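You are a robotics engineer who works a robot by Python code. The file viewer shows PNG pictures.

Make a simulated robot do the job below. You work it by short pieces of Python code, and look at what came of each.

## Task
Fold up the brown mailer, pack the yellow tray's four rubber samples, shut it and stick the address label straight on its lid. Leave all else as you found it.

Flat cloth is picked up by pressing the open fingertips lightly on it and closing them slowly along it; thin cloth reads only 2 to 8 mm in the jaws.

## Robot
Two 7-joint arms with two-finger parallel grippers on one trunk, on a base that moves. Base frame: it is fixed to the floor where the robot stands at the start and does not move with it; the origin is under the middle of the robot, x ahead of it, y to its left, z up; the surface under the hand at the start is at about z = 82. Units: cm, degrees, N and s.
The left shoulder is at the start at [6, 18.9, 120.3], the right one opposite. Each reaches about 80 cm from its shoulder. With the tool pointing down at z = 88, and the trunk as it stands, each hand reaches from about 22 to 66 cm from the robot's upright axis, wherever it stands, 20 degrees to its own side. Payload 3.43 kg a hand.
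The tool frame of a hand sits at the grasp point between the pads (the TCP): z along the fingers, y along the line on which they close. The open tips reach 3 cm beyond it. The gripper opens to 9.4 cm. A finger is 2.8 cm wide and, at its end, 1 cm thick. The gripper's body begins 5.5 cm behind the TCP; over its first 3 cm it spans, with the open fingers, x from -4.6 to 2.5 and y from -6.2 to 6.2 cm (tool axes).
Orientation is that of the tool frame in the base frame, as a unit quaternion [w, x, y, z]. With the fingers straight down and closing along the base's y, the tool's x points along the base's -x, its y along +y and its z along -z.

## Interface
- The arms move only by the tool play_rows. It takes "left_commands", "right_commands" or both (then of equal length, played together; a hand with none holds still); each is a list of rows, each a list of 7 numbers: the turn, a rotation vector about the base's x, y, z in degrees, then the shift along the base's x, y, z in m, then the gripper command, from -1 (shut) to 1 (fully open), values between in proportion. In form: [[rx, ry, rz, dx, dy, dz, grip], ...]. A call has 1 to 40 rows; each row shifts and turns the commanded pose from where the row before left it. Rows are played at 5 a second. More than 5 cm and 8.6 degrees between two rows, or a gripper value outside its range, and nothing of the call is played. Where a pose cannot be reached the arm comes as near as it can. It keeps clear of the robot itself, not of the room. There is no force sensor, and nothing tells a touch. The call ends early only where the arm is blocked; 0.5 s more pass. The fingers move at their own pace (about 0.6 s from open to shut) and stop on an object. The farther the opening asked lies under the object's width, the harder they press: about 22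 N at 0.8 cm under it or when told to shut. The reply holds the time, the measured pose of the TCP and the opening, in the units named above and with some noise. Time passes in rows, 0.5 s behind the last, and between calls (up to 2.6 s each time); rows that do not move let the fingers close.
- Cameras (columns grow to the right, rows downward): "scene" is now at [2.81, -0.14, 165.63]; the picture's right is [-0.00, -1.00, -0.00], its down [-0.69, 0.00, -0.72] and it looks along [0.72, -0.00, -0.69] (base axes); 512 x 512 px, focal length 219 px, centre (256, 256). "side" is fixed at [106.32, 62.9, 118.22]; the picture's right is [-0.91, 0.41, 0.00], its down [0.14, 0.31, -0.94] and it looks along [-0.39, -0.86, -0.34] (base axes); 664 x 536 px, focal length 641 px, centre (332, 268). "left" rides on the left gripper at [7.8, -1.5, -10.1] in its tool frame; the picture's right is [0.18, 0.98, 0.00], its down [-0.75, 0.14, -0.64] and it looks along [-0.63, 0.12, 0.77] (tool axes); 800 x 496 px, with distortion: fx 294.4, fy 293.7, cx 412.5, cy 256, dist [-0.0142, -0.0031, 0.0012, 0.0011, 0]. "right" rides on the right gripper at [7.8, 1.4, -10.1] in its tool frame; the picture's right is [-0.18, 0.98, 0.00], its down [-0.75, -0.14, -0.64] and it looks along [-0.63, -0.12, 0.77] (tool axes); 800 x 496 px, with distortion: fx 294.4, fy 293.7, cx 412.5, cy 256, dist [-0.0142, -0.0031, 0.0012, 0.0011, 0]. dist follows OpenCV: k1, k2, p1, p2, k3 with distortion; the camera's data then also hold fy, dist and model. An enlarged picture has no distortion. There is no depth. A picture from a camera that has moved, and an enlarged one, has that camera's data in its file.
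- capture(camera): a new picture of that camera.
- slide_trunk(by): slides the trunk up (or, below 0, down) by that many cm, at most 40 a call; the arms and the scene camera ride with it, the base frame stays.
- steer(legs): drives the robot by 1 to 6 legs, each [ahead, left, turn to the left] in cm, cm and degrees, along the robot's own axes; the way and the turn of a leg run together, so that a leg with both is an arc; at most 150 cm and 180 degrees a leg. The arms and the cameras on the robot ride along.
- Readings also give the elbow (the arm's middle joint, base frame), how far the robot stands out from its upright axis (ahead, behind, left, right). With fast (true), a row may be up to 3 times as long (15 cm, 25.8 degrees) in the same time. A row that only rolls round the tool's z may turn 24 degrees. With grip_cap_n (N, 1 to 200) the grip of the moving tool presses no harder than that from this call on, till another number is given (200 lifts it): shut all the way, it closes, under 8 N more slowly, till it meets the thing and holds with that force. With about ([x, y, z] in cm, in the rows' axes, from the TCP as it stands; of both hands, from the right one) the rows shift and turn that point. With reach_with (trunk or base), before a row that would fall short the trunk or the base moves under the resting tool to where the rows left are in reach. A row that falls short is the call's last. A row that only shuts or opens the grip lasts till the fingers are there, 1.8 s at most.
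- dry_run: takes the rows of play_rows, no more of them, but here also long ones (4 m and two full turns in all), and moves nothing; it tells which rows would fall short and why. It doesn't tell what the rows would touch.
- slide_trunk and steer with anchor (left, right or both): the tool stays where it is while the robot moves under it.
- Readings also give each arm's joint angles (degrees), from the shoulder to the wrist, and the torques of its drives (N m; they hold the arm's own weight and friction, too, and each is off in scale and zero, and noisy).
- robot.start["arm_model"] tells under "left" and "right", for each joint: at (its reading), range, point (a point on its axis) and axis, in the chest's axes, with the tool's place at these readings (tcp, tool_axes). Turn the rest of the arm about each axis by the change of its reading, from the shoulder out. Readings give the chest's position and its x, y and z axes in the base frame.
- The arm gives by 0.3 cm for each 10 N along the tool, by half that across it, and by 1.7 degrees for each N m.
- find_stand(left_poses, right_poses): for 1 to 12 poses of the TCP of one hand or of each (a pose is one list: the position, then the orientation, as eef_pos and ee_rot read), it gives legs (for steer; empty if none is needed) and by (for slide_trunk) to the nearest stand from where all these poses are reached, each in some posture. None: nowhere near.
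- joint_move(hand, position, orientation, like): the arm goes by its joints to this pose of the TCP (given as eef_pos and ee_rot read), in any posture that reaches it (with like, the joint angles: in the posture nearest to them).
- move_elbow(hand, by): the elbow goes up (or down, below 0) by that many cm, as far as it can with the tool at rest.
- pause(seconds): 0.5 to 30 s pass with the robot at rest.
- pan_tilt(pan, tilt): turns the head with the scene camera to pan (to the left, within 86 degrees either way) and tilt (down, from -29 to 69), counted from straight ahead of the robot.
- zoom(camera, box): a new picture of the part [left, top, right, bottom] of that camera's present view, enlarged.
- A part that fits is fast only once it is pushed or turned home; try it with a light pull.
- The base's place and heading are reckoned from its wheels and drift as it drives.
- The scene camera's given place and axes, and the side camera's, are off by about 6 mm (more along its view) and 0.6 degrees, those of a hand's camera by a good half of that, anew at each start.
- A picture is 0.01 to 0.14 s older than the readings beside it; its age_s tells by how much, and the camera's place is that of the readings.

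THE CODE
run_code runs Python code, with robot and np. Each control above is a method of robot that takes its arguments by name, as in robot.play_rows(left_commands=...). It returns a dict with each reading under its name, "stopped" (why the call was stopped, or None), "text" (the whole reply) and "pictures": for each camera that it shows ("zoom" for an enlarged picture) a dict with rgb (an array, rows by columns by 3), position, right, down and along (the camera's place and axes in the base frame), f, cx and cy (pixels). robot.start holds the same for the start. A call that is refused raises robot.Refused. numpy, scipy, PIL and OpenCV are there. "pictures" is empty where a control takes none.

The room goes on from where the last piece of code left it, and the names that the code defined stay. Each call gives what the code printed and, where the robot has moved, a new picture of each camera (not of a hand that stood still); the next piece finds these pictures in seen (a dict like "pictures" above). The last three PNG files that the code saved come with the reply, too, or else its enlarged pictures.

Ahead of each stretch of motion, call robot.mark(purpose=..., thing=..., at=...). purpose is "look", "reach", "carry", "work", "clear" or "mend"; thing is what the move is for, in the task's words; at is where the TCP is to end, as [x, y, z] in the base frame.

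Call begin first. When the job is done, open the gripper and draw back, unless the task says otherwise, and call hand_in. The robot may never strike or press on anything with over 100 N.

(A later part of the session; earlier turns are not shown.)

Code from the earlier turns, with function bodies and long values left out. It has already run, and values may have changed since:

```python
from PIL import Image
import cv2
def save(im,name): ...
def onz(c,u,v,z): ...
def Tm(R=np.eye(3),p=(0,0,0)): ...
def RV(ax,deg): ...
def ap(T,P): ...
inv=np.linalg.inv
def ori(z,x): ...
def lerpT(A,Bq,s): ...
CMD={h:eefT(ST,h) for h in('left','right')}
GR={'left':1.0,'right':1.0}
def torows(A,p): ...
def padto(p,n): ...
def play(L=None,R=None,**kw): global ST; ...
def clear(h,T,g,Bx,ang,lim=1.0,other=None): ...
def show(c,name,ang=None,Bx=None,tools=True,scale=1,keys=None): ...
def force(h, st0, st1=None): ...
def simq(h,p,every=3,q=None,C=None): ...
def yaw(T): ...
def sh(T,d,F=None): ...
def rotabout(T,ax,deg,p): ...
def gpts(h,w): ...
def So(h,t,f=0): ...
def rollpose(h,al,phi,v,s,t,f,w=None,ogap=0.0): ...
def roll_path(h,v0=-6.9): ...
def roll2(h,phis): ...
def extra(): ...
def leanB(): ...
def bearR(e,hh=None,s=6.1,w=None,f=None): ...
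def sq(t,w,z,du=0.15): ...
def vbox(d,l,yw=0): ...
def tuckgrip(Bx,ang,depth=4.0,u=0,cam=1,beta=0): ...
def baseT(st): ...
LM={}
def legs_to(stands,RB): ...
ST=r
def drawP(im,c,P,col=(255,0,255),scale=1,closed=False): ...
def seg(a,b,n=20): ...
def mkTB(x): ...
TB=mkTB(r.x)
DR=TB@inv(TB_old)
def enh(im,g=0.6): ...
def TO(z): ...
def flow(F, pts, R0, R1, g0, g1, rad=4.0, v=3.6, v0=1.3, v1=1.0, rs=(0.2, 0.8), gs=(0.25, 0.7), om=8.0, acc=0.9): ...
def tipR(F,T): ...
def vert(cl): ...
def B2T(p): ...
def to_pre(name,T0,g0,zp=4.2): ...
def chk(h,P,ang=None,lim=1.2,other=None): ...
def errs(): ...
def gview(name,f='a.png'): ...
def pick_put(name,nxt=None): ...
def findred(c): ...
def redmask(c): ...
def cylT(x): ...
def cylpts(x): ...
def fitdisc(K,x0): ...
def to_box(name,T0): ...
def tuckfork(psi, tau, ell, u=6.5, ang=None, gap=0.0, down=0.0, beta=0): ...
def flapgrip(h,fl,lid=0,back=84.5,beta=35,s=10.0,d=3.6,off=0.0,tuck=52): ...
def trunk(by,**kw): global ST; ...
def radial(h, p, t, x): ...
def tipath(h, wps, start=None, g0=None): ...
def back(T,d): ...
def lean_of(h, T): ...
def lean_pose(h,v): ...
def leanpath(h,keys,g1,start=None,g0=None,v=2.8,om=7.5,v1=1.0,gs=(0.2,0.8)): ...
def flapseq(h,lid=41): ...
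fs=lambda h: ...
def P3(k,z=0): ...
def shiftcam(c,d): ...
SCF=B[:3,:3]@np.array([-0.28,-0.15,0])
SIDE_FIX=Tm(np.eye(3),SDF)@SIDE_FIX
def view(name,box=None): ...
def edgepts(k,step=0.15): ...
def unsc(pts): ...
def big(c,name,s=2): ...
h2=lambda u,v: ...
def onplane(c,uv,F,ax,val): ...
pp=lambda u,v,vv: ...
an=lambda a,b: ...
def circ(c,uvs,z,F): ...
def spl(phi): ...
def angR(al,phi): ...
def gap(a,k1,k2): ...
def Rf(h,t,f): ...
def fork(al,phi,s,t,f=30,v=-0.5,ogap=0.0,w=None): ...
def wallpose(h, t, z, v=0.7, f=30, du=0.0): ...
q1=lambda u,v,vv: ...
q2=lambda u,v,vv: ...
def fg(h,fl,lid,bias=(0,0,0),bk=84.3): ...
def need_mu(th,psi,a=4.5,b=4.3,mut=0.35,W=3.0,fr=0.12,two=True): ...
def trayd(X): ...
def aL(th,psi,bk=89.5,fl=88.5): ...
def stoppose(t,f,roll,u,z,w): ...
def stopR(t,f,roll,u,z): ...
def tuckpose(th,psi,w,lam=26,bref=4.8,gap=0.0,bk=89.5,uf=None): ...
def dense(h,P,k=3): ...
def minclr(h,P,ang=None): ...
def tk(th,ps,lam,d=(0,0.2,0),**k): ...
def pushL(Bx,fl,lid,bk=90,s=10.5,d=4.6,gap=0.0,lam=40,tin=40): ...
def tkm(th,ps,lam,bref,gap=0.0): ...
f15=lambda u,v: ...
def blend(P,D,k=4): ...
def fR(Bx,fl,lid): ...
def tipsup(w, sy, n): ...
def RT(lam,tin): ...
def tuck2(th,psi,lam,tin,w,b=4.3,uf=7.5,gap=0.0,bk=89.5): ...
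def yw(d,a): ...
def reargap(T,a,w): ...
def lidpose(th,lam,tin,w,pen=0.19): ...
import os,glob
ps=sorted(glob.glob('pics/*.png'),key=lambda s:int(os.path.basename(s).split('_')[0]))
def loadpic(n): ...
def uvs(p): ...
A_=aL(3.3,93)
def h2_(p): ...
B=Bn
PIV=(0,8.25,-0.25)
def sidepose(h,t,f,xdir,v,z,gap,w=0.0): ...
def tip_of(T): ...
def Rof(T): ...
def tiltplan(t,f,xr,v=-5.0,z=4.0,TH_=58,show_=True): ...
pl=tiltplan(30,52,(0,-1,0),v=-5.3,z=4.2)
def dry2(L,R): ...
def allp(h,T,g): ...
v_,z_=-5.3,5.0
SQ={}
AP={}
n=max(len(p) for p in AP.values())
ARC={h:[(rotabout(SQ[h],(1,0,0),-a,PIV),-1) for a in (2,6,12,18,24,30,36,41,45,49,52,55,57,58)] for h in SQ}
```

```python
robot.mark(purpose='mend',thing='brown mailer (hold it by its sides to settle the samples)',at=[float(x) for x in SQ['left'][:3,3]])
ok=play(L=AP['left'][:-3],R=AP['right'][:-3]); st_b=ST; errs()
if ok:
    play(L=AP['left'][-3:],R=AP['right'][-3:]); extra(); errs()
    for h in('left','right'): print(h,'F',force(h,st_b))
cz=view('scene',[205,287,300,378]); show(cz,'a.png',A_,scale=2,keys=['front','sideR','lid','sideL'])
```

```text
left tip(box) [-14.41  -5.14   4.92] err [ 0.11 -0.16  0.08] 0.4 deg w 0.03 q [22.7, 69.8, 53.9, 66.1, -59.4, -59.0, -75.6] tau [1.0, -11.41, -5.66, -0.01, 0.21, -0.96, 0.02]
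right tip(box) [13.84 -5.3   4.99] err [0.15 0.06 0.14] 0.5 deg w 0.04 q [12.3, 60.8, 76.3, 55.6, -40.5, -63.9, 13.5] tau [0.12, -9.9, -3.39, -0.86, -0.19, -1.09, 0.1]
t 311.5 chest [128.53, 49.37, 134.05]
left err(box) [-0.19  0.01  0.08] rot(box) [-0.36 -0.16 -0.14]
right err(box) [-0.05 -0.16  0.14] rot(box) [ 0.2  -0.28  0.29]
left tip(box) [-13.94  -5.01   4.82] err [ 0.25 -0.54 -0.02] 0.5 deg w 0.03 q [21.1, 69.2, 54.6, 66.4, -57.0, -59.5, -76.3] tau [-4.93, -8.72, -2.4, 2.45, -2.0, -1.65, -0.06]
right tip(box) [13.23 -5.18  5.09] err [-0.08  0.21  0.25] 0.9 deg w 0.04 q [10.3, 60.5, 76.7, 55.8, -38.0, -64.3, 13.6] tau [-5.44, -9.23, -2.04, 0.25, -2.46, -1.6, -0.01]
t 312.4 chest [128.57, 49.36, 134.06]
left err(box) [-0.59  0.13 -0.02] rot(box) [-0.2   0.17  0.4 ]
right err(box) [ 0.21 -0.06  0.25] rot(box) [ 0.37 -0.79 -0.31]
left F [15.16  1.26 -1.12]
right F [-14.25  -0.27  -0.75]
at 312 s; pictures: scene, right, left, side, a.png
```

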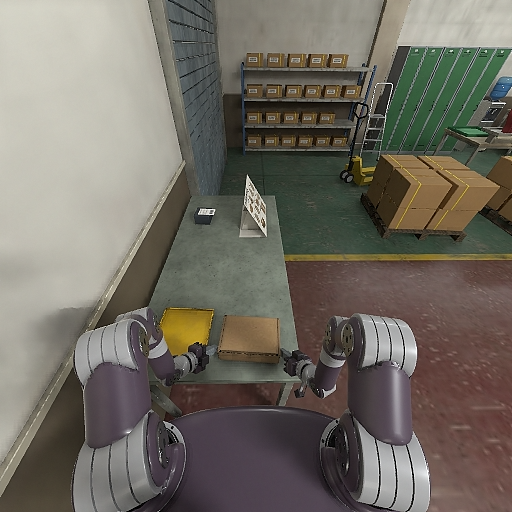

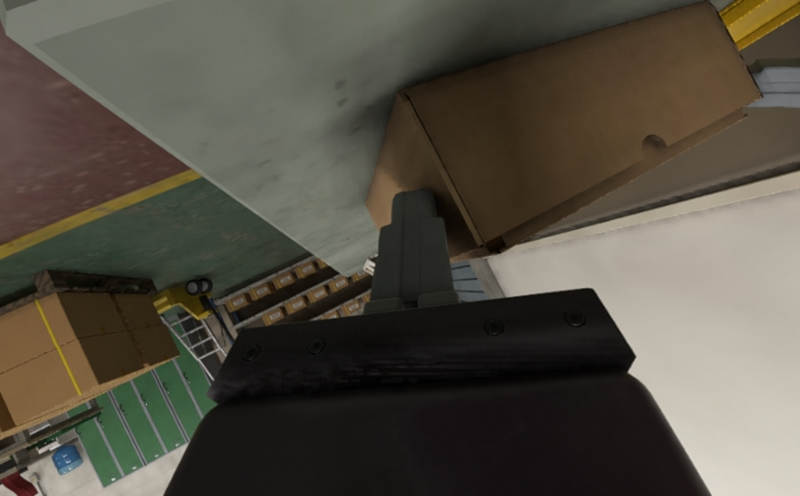

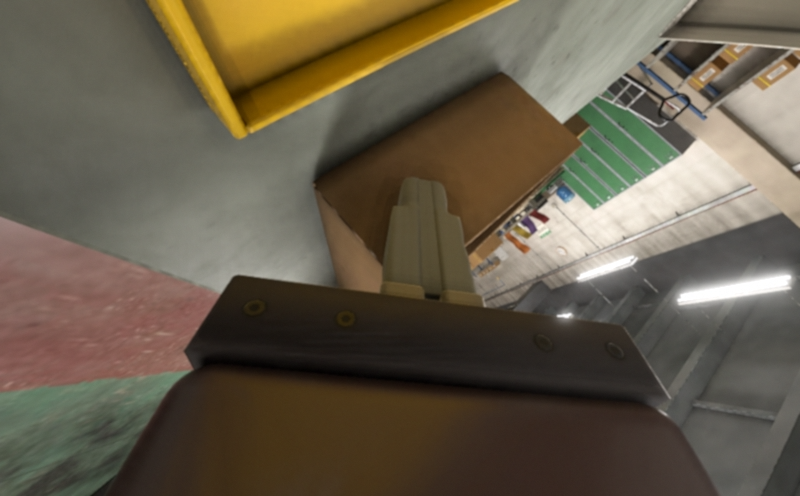

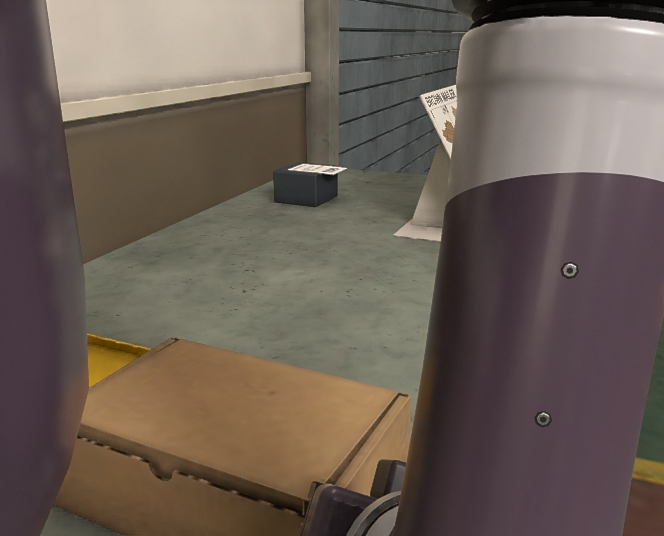

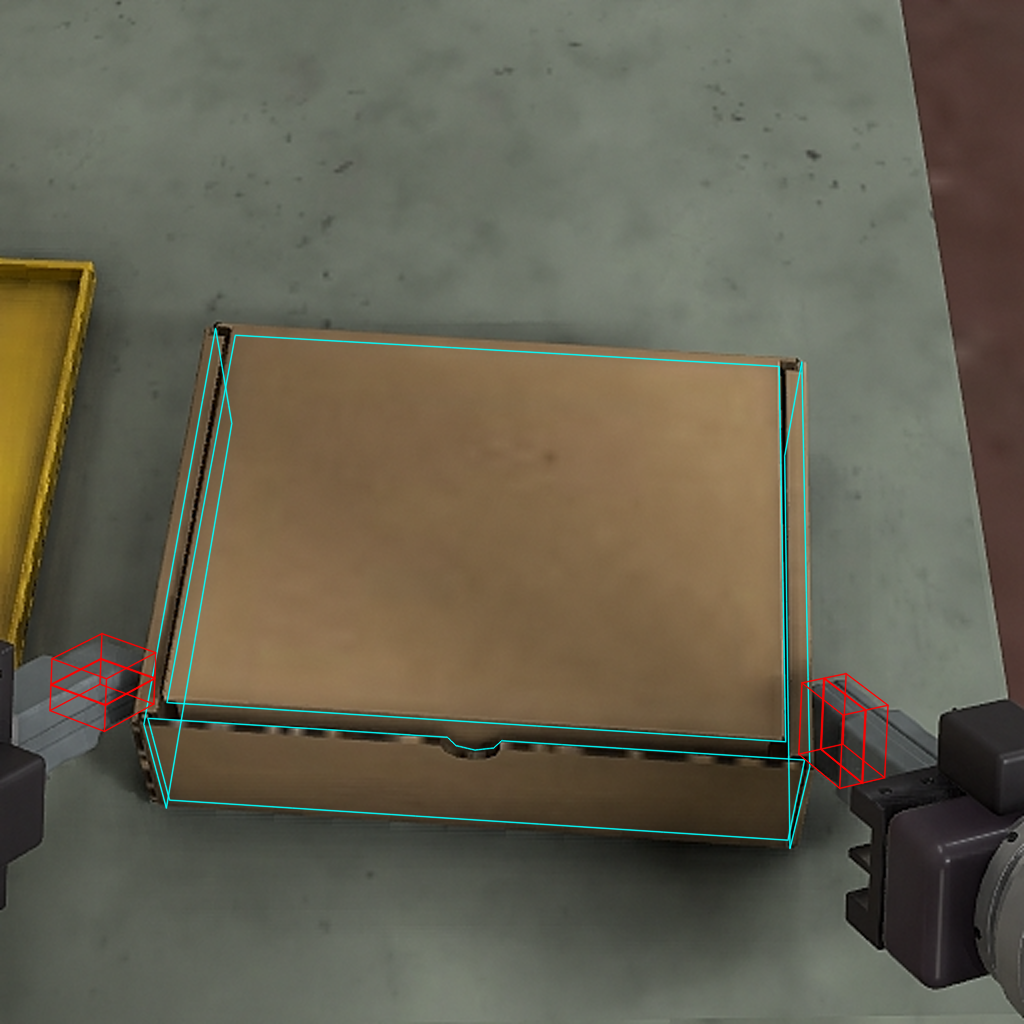

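```python
robot.mark(purpose='mend',thing='brown mailer (tip it back so the samples slide off the front wall)',at=[float(x) for x in ARC['left'][-1][0][:3,3]])
ok=play(L=ARC['left'],R=ARC['right']); extra(); errs()
Bt=rotabout(B,(1,0,0),-58,PIV)
cz=view('scene',[205,287,300,378]); show(cz,'a.png',A_,Bx=Bt,scale=2,keys=['front','sideR','lid','sideL','base'])
```

```text
left tip(box) [-13.85   5.7   13.73] err [ 0.14 -0.53 -0.07] 0.3 deg w 0.03 q [7.5, 85.6, -3.5, 56.2, -148.8, -61.6, 61.2] tau [-6.24, -15.75, -9.22, -1.93, 2.96, -1.82, -0.1]
right tip(box) [13.31  5.42 13.9 ] err [-0.12  0.25  0.12] 1.1 deg w 0.04 q [6.5, 74.9, 4.9, 68.6, -141.3, -49.9, 149.9] tau [-6.59, -17.84, -8.92, -3.45, 2.1, -2.09, 0.1]
t 315.7 chest [128.43, 49.18, 134.04]
left err(box) [-0.5   0.21 -0.07] rot(box) [-0.02  0.33  0.03]
right err(box) [ 0.27 -0.06  0.12] rot(box) [ 0.07 -1.05  0.33]
at 316 s; pictures: scene, right, left, side, a.png
```

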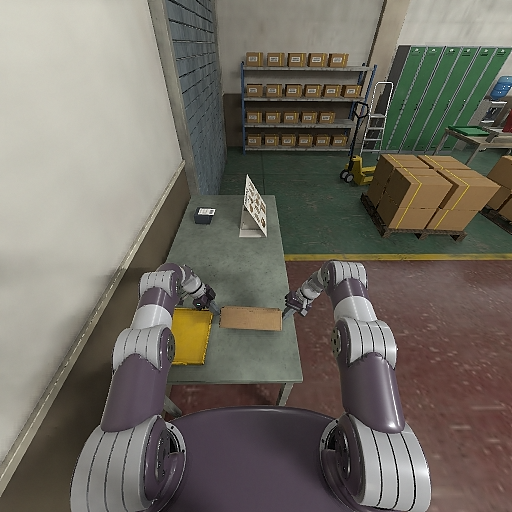

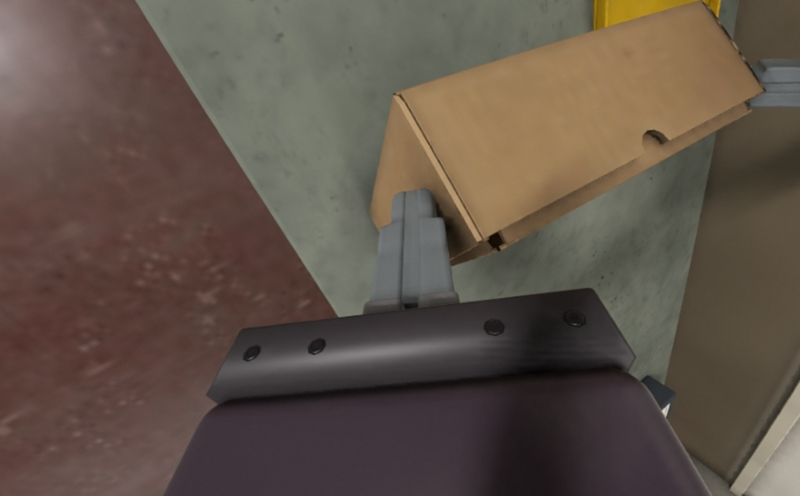

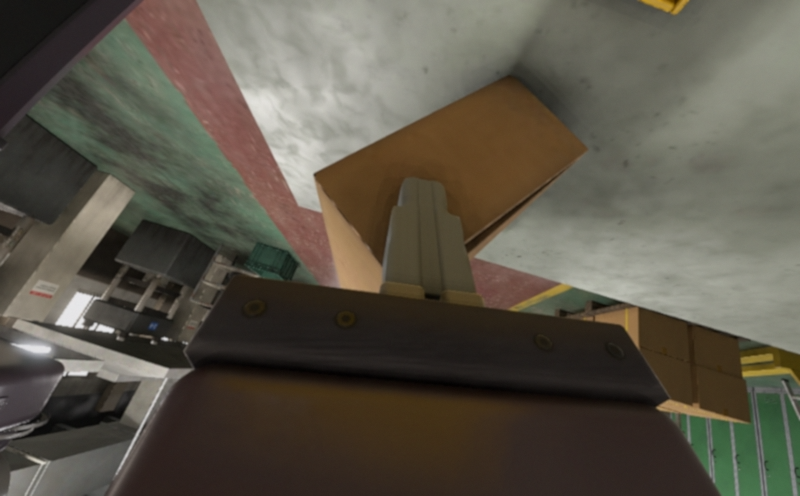

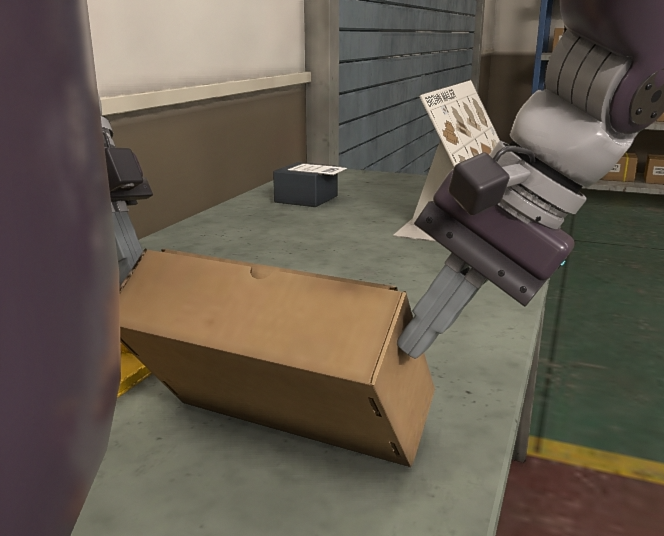

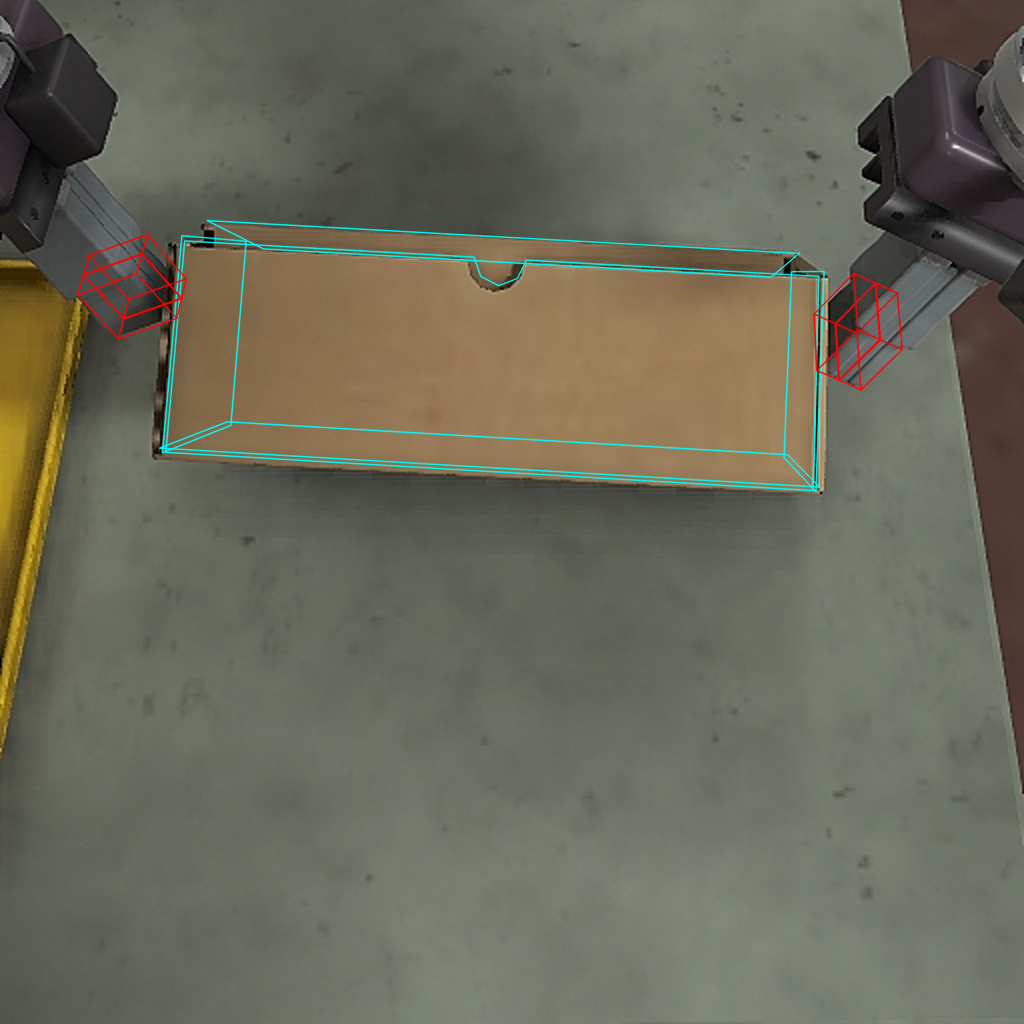

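```python
z1=view('side',[345,380,455,470]); z2=view('side',[105,320,215,410])
def en2(im):
    x=np.array(im).astype(float); x=255*(np.clip(x/np.percentile(x,99),0,1))**0.7; return x.astype(np.uint8)
save(np.hstack([en2(z2['rgb']),en2(z1['rgb'])]),'a.png')
```

```text
at 316 s; pictures: a.png
```

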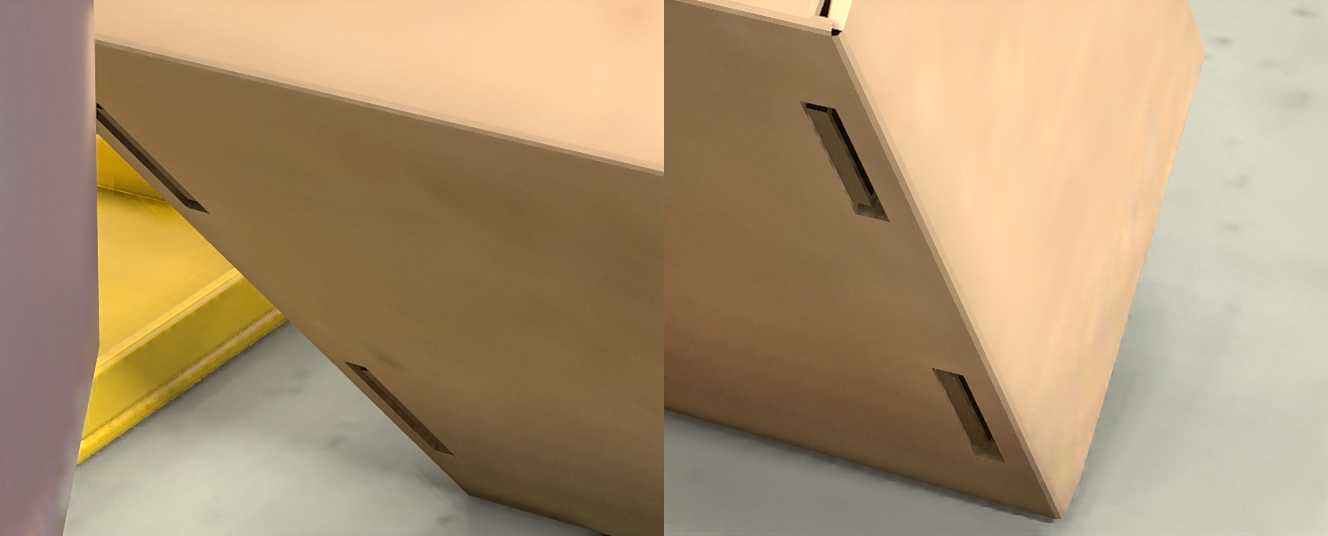

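```python
print(LM.keys())
zd1=view('side',[260,135,370,224]); zd2=view('scene',[162,171,248,257])
save(np.hstack([cv2.resize(enh(zd1['rgb']),None,fx=1.5,fy=1.5),cv2.resize(enh(zd2['rgb']),(804,804))]),'a.png')
sel=[p for p in ps if 'zoom' in p][:30]
tiles=[]
for p in sel:
    im=cv2.resize(np.array(Image.open(p).convert('RGB')),(300,260)); cv2.putText(im,os.path.basename(p)[:3],(5,20),0,0.7,(255,255,0),2); tiles.append(im)
save(np.vstack([np.hstack(tiles[i:i+6]) for i in range(0,len(tiles),6)]),'mosaic.png')
```

```text
dict_keys(['tray_scene', 'tray_side', 'disp_side', 'disp_scene'])
at 316 s; pictures: a.png, mosaic.png
```

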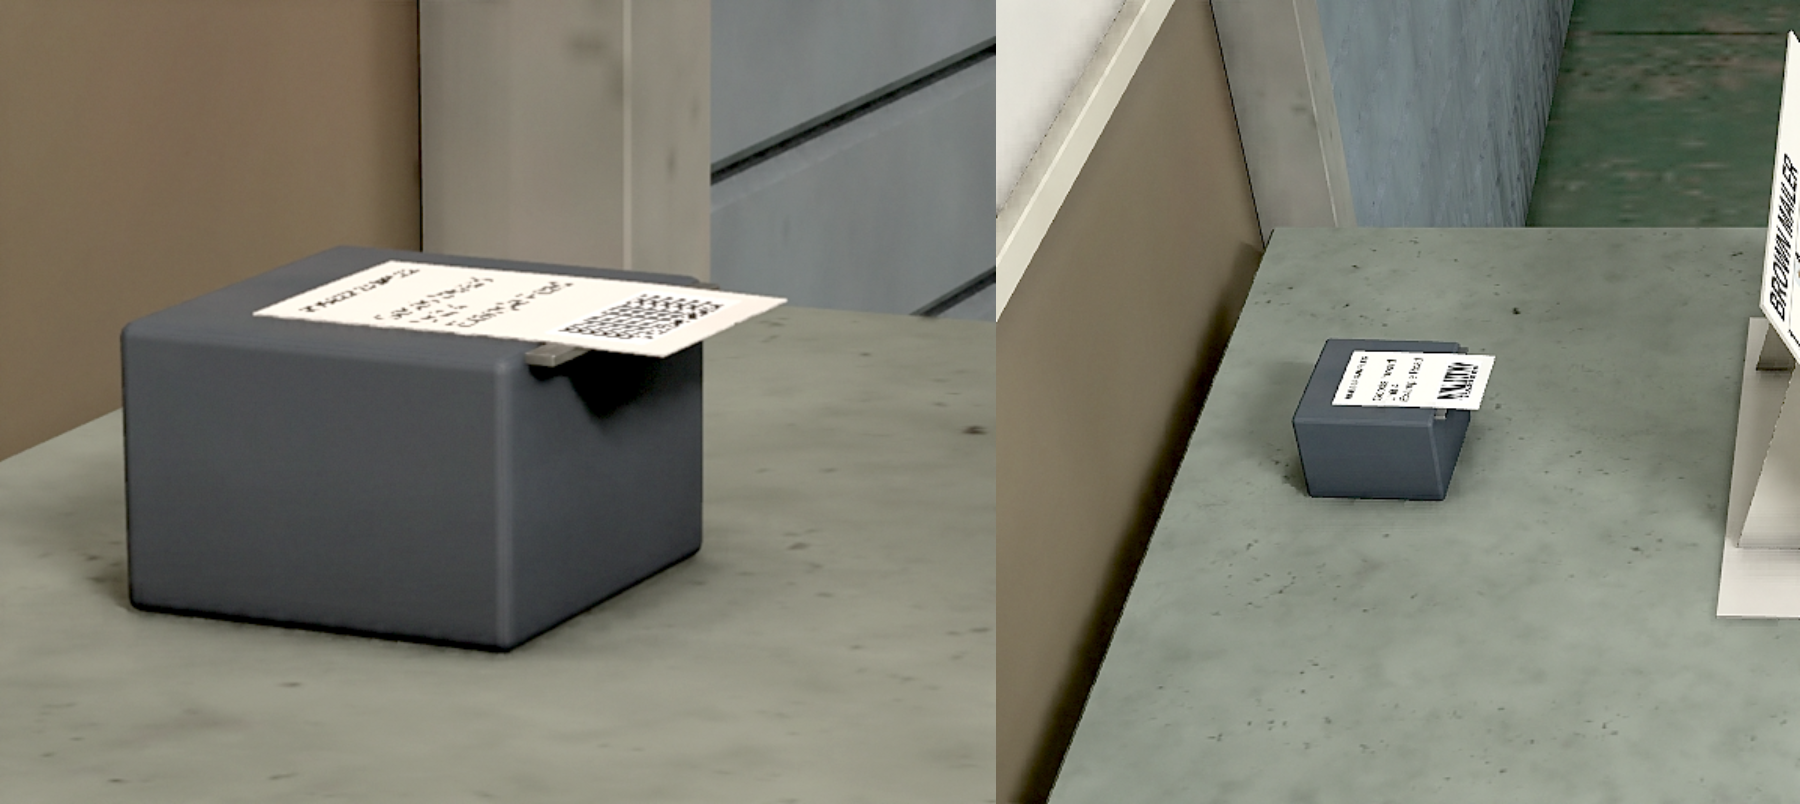

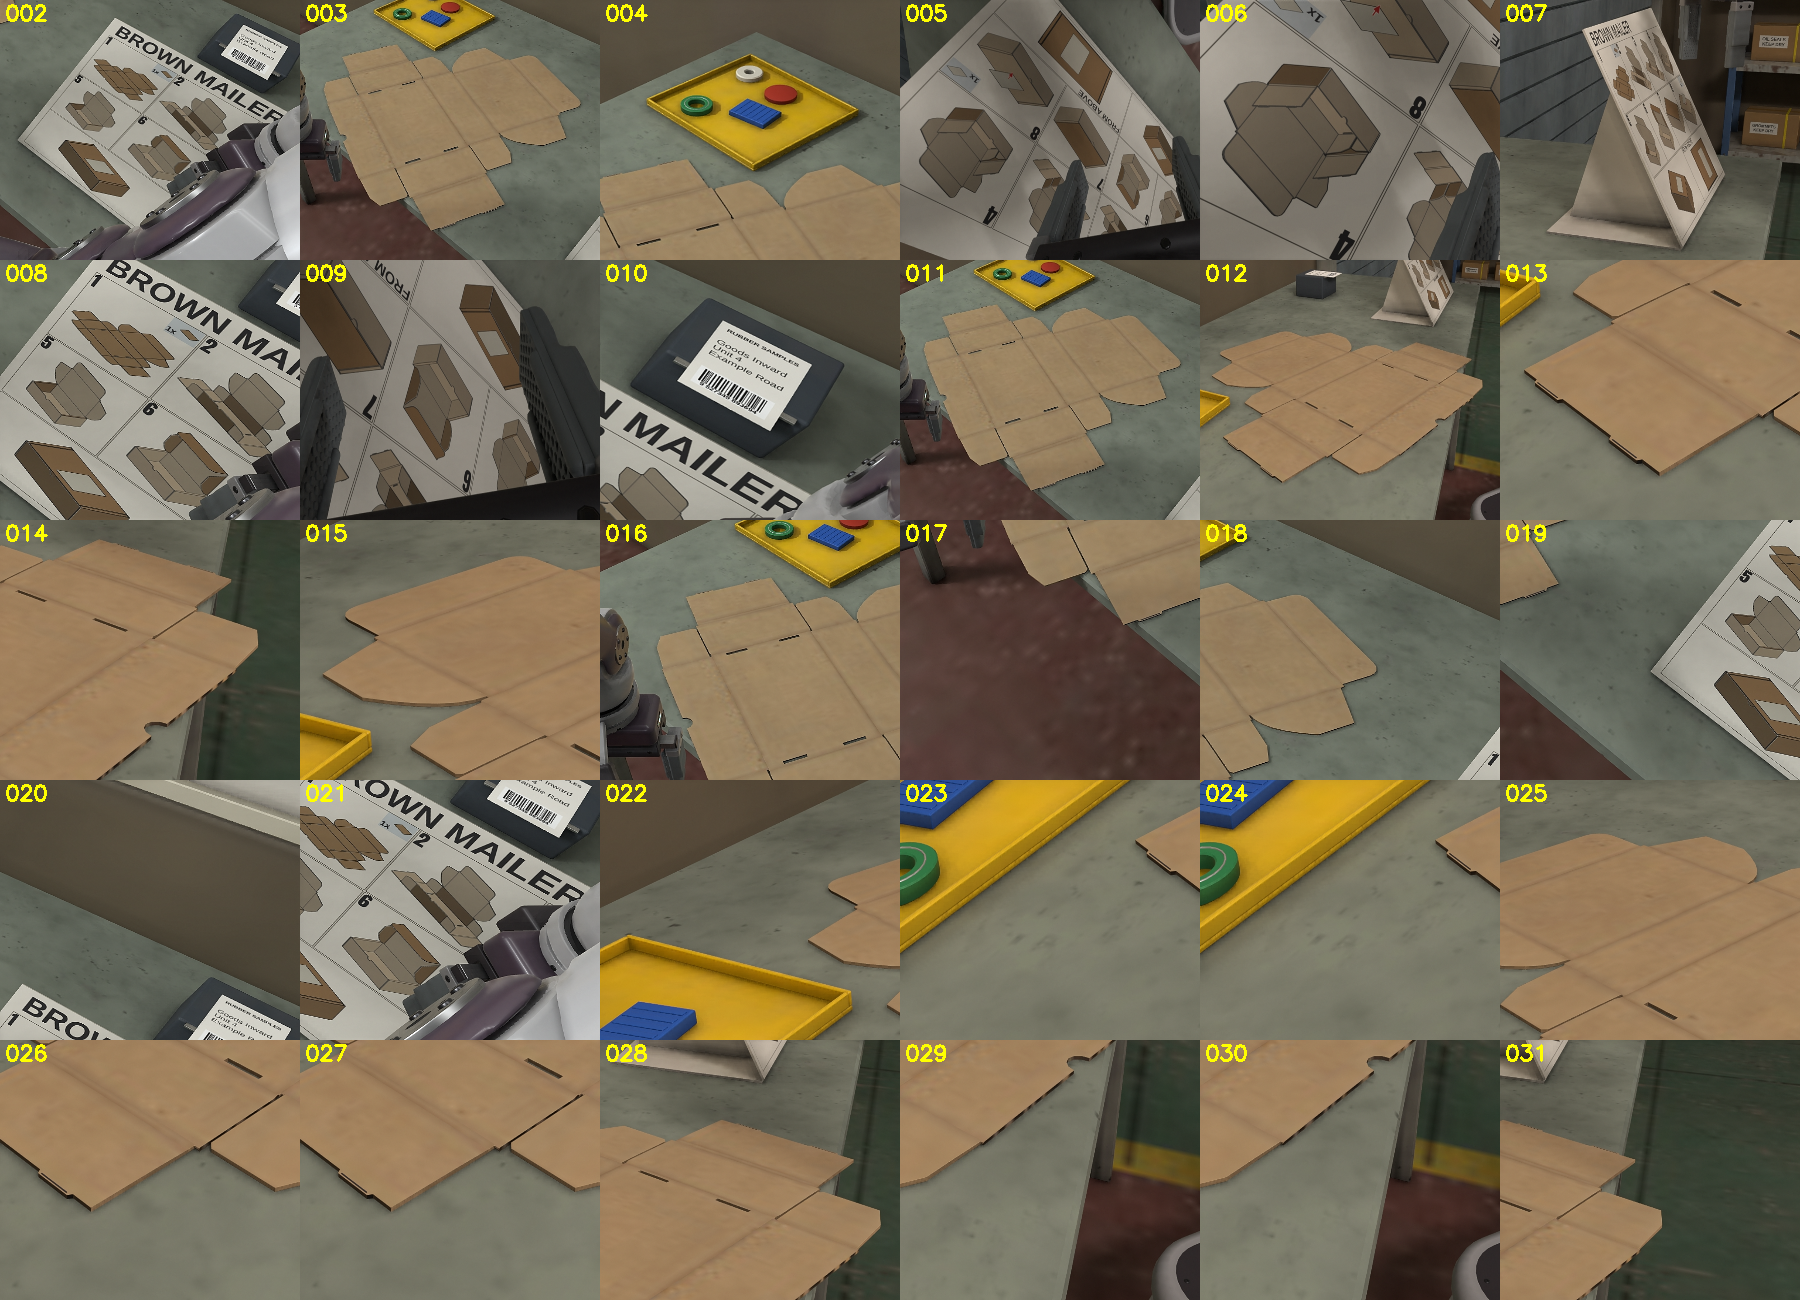

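```python
a=np.array(Image.open('pics/005_zoom.png').convert('RGB')); save(cv2.resize(enh(np.rot90(a,2).copy()),None,fx=2,fy=2,interpolation=cv2.INTER_CUBIC),'a.png')
a=np.array(Image.open('pics/010_zoom.png').convert('RGB')); save(cv2.resize(enh(a),None,fx=2,fy=2,interpolation=cv2.INTER_CUBIC),'b.png')
print(TB); print(DR if 'DR' in globals() else None); print(SIDE_FIX, SCF)
def T_(p): return ap(inv(TB),p)
s1=1.5; s2=804/512
lab1=[(254,315),(389,261),(788,299),(664,357)]; lab2=[(1332-996,405),(1353-996,350),(1496-996,355),(1480-996,410)]
for a,b in zip(lab1,lab2):
    for z in (6.5,7.0):
        print(z,T_(onz(zd1,a[0]/s1,a[1]/s1,TB[2,3]+z)),T_(onz(zd2,b[0]/s2,b[1]/s2,TB[2,3]+z)))
for a,b in (((131,607),(1309-996,496)),((511,652),(1445-996,499))):
    print('foot',T_(onz(zd1,a[0]/s1,a[1]/s1,TB[2,3])),T_(onz(zd2,b[0]/s2,b[1]/s2,TB[2,3])))
print('foot3',T_(onz(zd1,702/s1,549/s1,TB[2,3])))
print(T_(np.zeros(3)), yaw(inv(TB)))
```

```text
[[-0.75  0.66  0.   55.84]
 [-0.66 -0.75  0.   12.89]
 [ 0.    0.    1.   81.98]
 [ 0.    0.    0.    1.  ]]
[[ 1.    0.03  0.   -2.15]
 [-0.03  1.    0.    3.6 ]
 [ 0.    0.    1.    0.  ]
 [ 0.    0.    0.    1.  ]]
[[ 1.    0.05  0.   -2.86]
 [-0.05  1.    0.    4.03]
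 [ 0.    0.    1.    0.  ]
 [ 0.    0.    0.    1.  ]] [ 0.3  -0.12  0.  ]
6.5 [64.78 61.65  6.5 ] [62.64 60.62  6.5 ]
7.0 [62.52 60.57  7.  ] [61.88 60.4   7.  ]
6.5 [72.83 61.38  6.5 ] [70.67 60.33  6.5 ]
7.0 [70.43 60.31  7.  ] [69.87 60.11  7.  ]
6.5 [71.87 49.46  6.5 ] [69.9  48.59  6.5 ]
7.0 [69.49 48.59  7.  ] [69.1  48.43  7.  ]
6.5 [63.74 49.79  6.5 ] [61.91 48.9   6.5 ]
7.0 [61.5  48.91  7.  ] [61.15 48.74  7.  ]
foot [58.92 62.53  0.  ] [59.52 63.05  0.  ]
foot [58.3  51.73  0.  ] [59.08 52.15  0.  ]
foot3 [70.13 51.2   0.  ]
[ 50.43 -27.23 -81.98] 138.63282084219577
at 316 s; pictures: a.png, b.png
```

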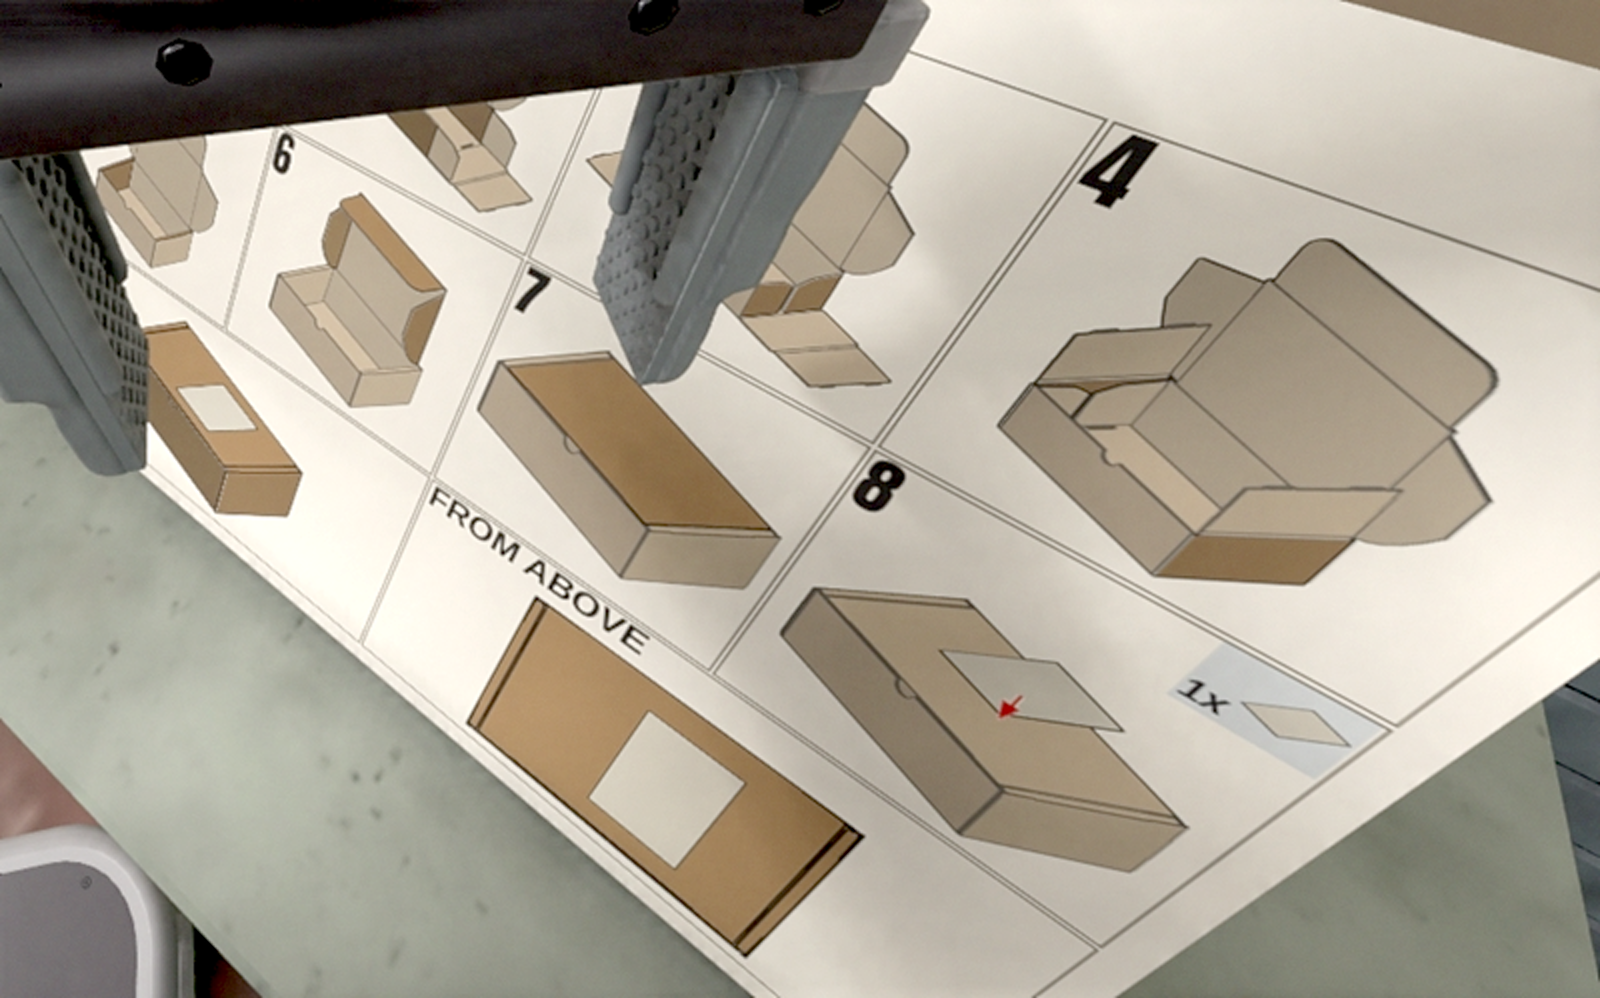

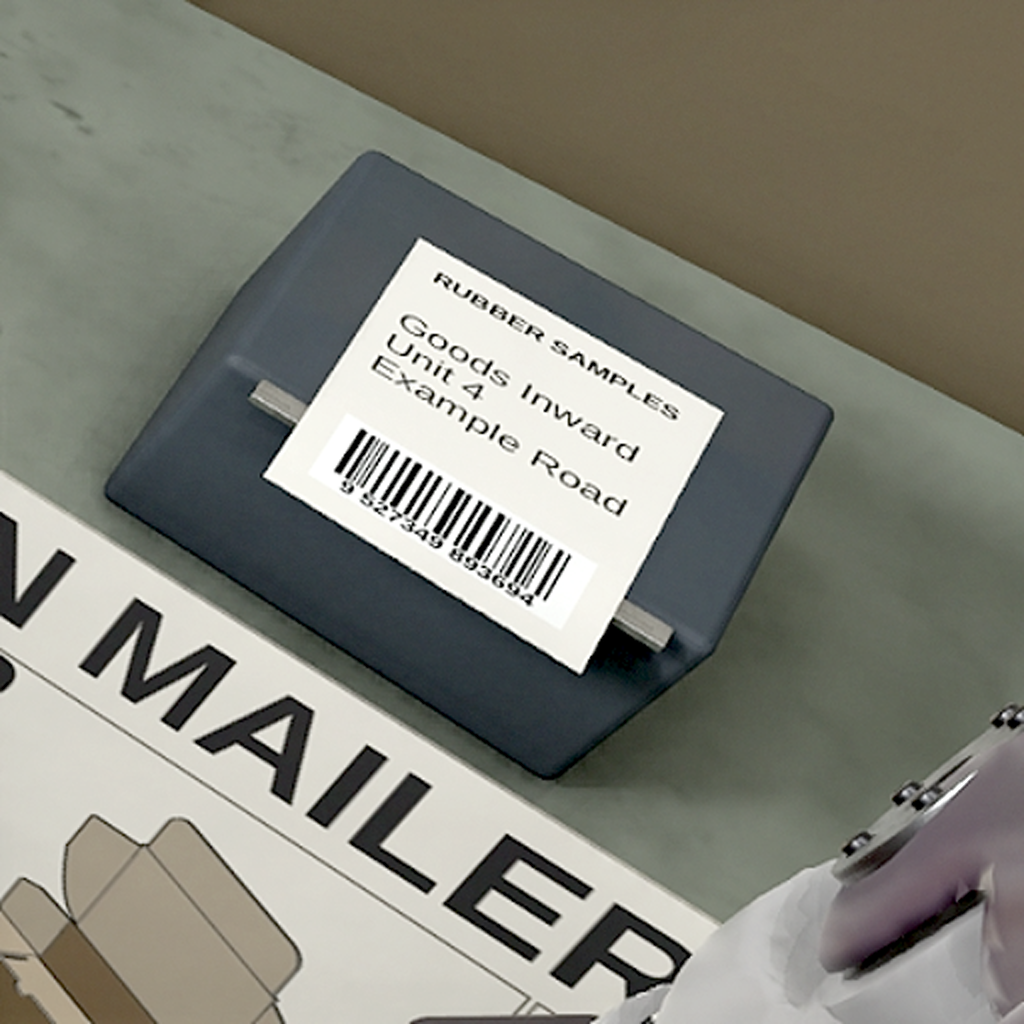

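```python
DN={h:[(rotabout(SQ[h],(1,0,0),-a,PIV),-1) for a in (56,51,44,37,30,23,16,10,5.5,2.5,0.8,0)] for h in SQ}
for h,s in(('left',-1),('right',1)): DN[h]+=[(sh(SQ[h],(s*d,0,0)),-1) for d in(0.6,1.5)]
def low_at(R,p,w=0.0,F=None):
    # tool pose (R in F axes) with the fingertips' lowest point at height p[2], tip centre over p[:2]
    F=B if F is None else F
    n=np.array([0,0,-1.]); sp=max([tipsup(w,sy,R.T@n) for sy in(1,-1)],key=lambda q:(R@q)@n); cen=np.array([0,0,2.75])
    q=np.array(p,float)-n*((R@(sp-cen))@n); return F@Tm(R,q-R@cen)
Rp=RV((1,0,0),22)@RV((0,1,0),15)@ori((0,0,-1),(0,-1,0))
Tp=low_at(Rp,(1.0,-5.0,9.3)); T0=DN['right'][-1][0]; p0=tip_of(T0); p1=tip_of(Tp)
PR=flow(B,[p0,(15.6,-5.3,12.3),(1.5,-5.0,12.8),p1],Rof(T0),Rp,-1,-1,rad=(3.5,2.5),rs=(0.15,0.85),v=3.2,v1=0.6)
PR+=[(low_at(Rp,(1.0,-5.0,z)),-1) for z in(8.8,8.35,7.95,7.65,7.5)]
sv=CMD['right']; CMD['right']=T0; D=dense('right',PR,2); CMD['right']=sv
print(np.round(minclr('right',D,A_),1))
dry2(DN['left'],DN['right']+PR)
```

```text
[ 1.   1.1  1.3  1.6  2.1  3.1  2.8  2.7  2.7  2.8  2.9  3.   3.1  3.2  2.8  2.3  1.8  1.2  0.8  0.4  0.2 -0.1 -0.2 -0.2 -0.2 -0.2 -0.2 -0.2 -0.2 -0.2]
every row is in reach
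at 316 s; pictures: scene, side
```

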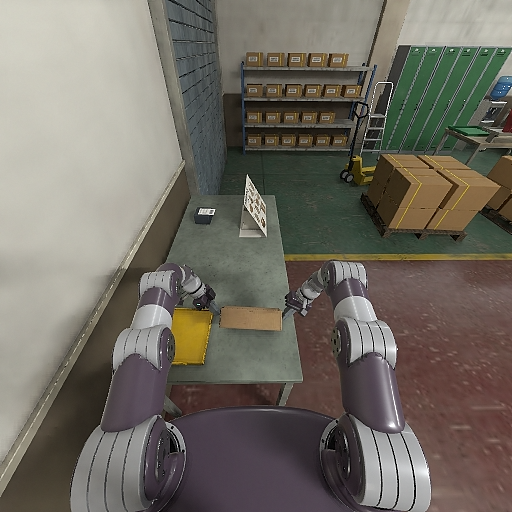

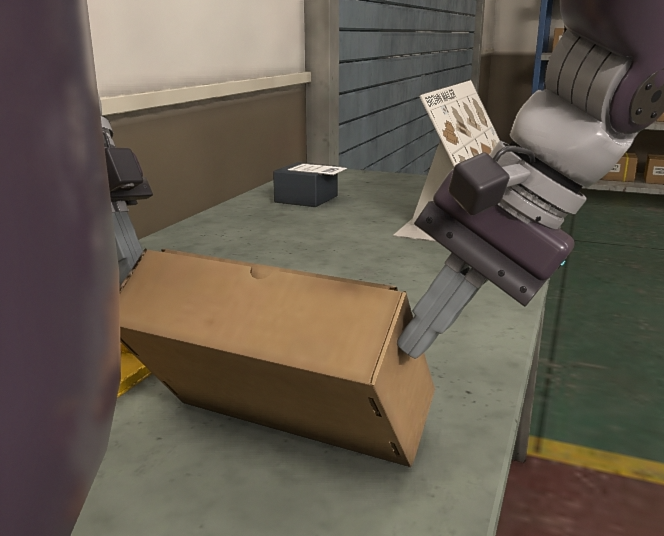

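```python
robot.mark(purpose='mend',thing='brown mailer (set it down flat again)',at=[float(x) for x in DN['left'][-1][0][:3,3]])
ok=play(L=DN['left'],R=DN['right']); extra()
cz0=view('scene',[205,287,300,378])
if ok:
    robot.mark(purpose='work',thing='mailer lid',at=[float(x) for x in PR[-1][0][:3,3]])
    play(R=PR); extra(); errs()
crz=view('right'); cl=view('left')
show(cz0,'a.png',A_,scale=2,keys=['front','sideR','lid','sideL'],tools=False); big(crz,'r.png')
```

```text
left tip(box) [-15.02  -5.03   4.66] err [ 0.01 -0.23 -0.18] 0.6 deg w 0.03 q [23.8, 71.5, 48.1, 71.5, -59.8, -59.5, -77.0] tau [0.7, -11.89, -5.31, 0.33, 0.1, -0.81, -0.07]
right tip(box) [14.39 -5.34  4.99] err [0.22 0.04 0.14] 0.2 deg w 0.04 q [13.8, 61.3, 71.6, 61.8, -41.2, -65.1, 12.0] tau [0.39, -10.01, -3.63, -0.7, -0.24, -0.93, 0.08]
t 319.0 chest [128.44, 49.35, 133.49]
left tip(box) [-15.07  -5.05   4.64] err [ 0.06 -0.26 -0.2 ] 0.6 deg w 0.03 q [23.8, 71.4, 48.1, 71.6, -59.8, -59.5, -77.0] tau [0.7, -11.14, -5.75, -0.08, 0.13, -0.91, -0.04]
right tip(box) [ 0.9  -5.05  8.17] err [0.14 0.05 0.09] 0.4 deg w 0.04 q [-27.1, 43.8, 58.2, 75.1, -4.1, -23.5, 32.4] tau [-0.02, -11.12, -6.32, -1.8, -0.04, -0.32, 0.11]
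t 322.3 chest [128.63, 49.3, 133.61]
left err(box) [-0.25  0.11 -0.2 ] rot(box) [-0.48 -0.34 -0.07]
right err(box) [-0.05 -0.14  0.09] rot(box) [ 0.13 -0.29  0.21]
at 322 s; pictures: scene, right, left, side, a.png, r.png
```

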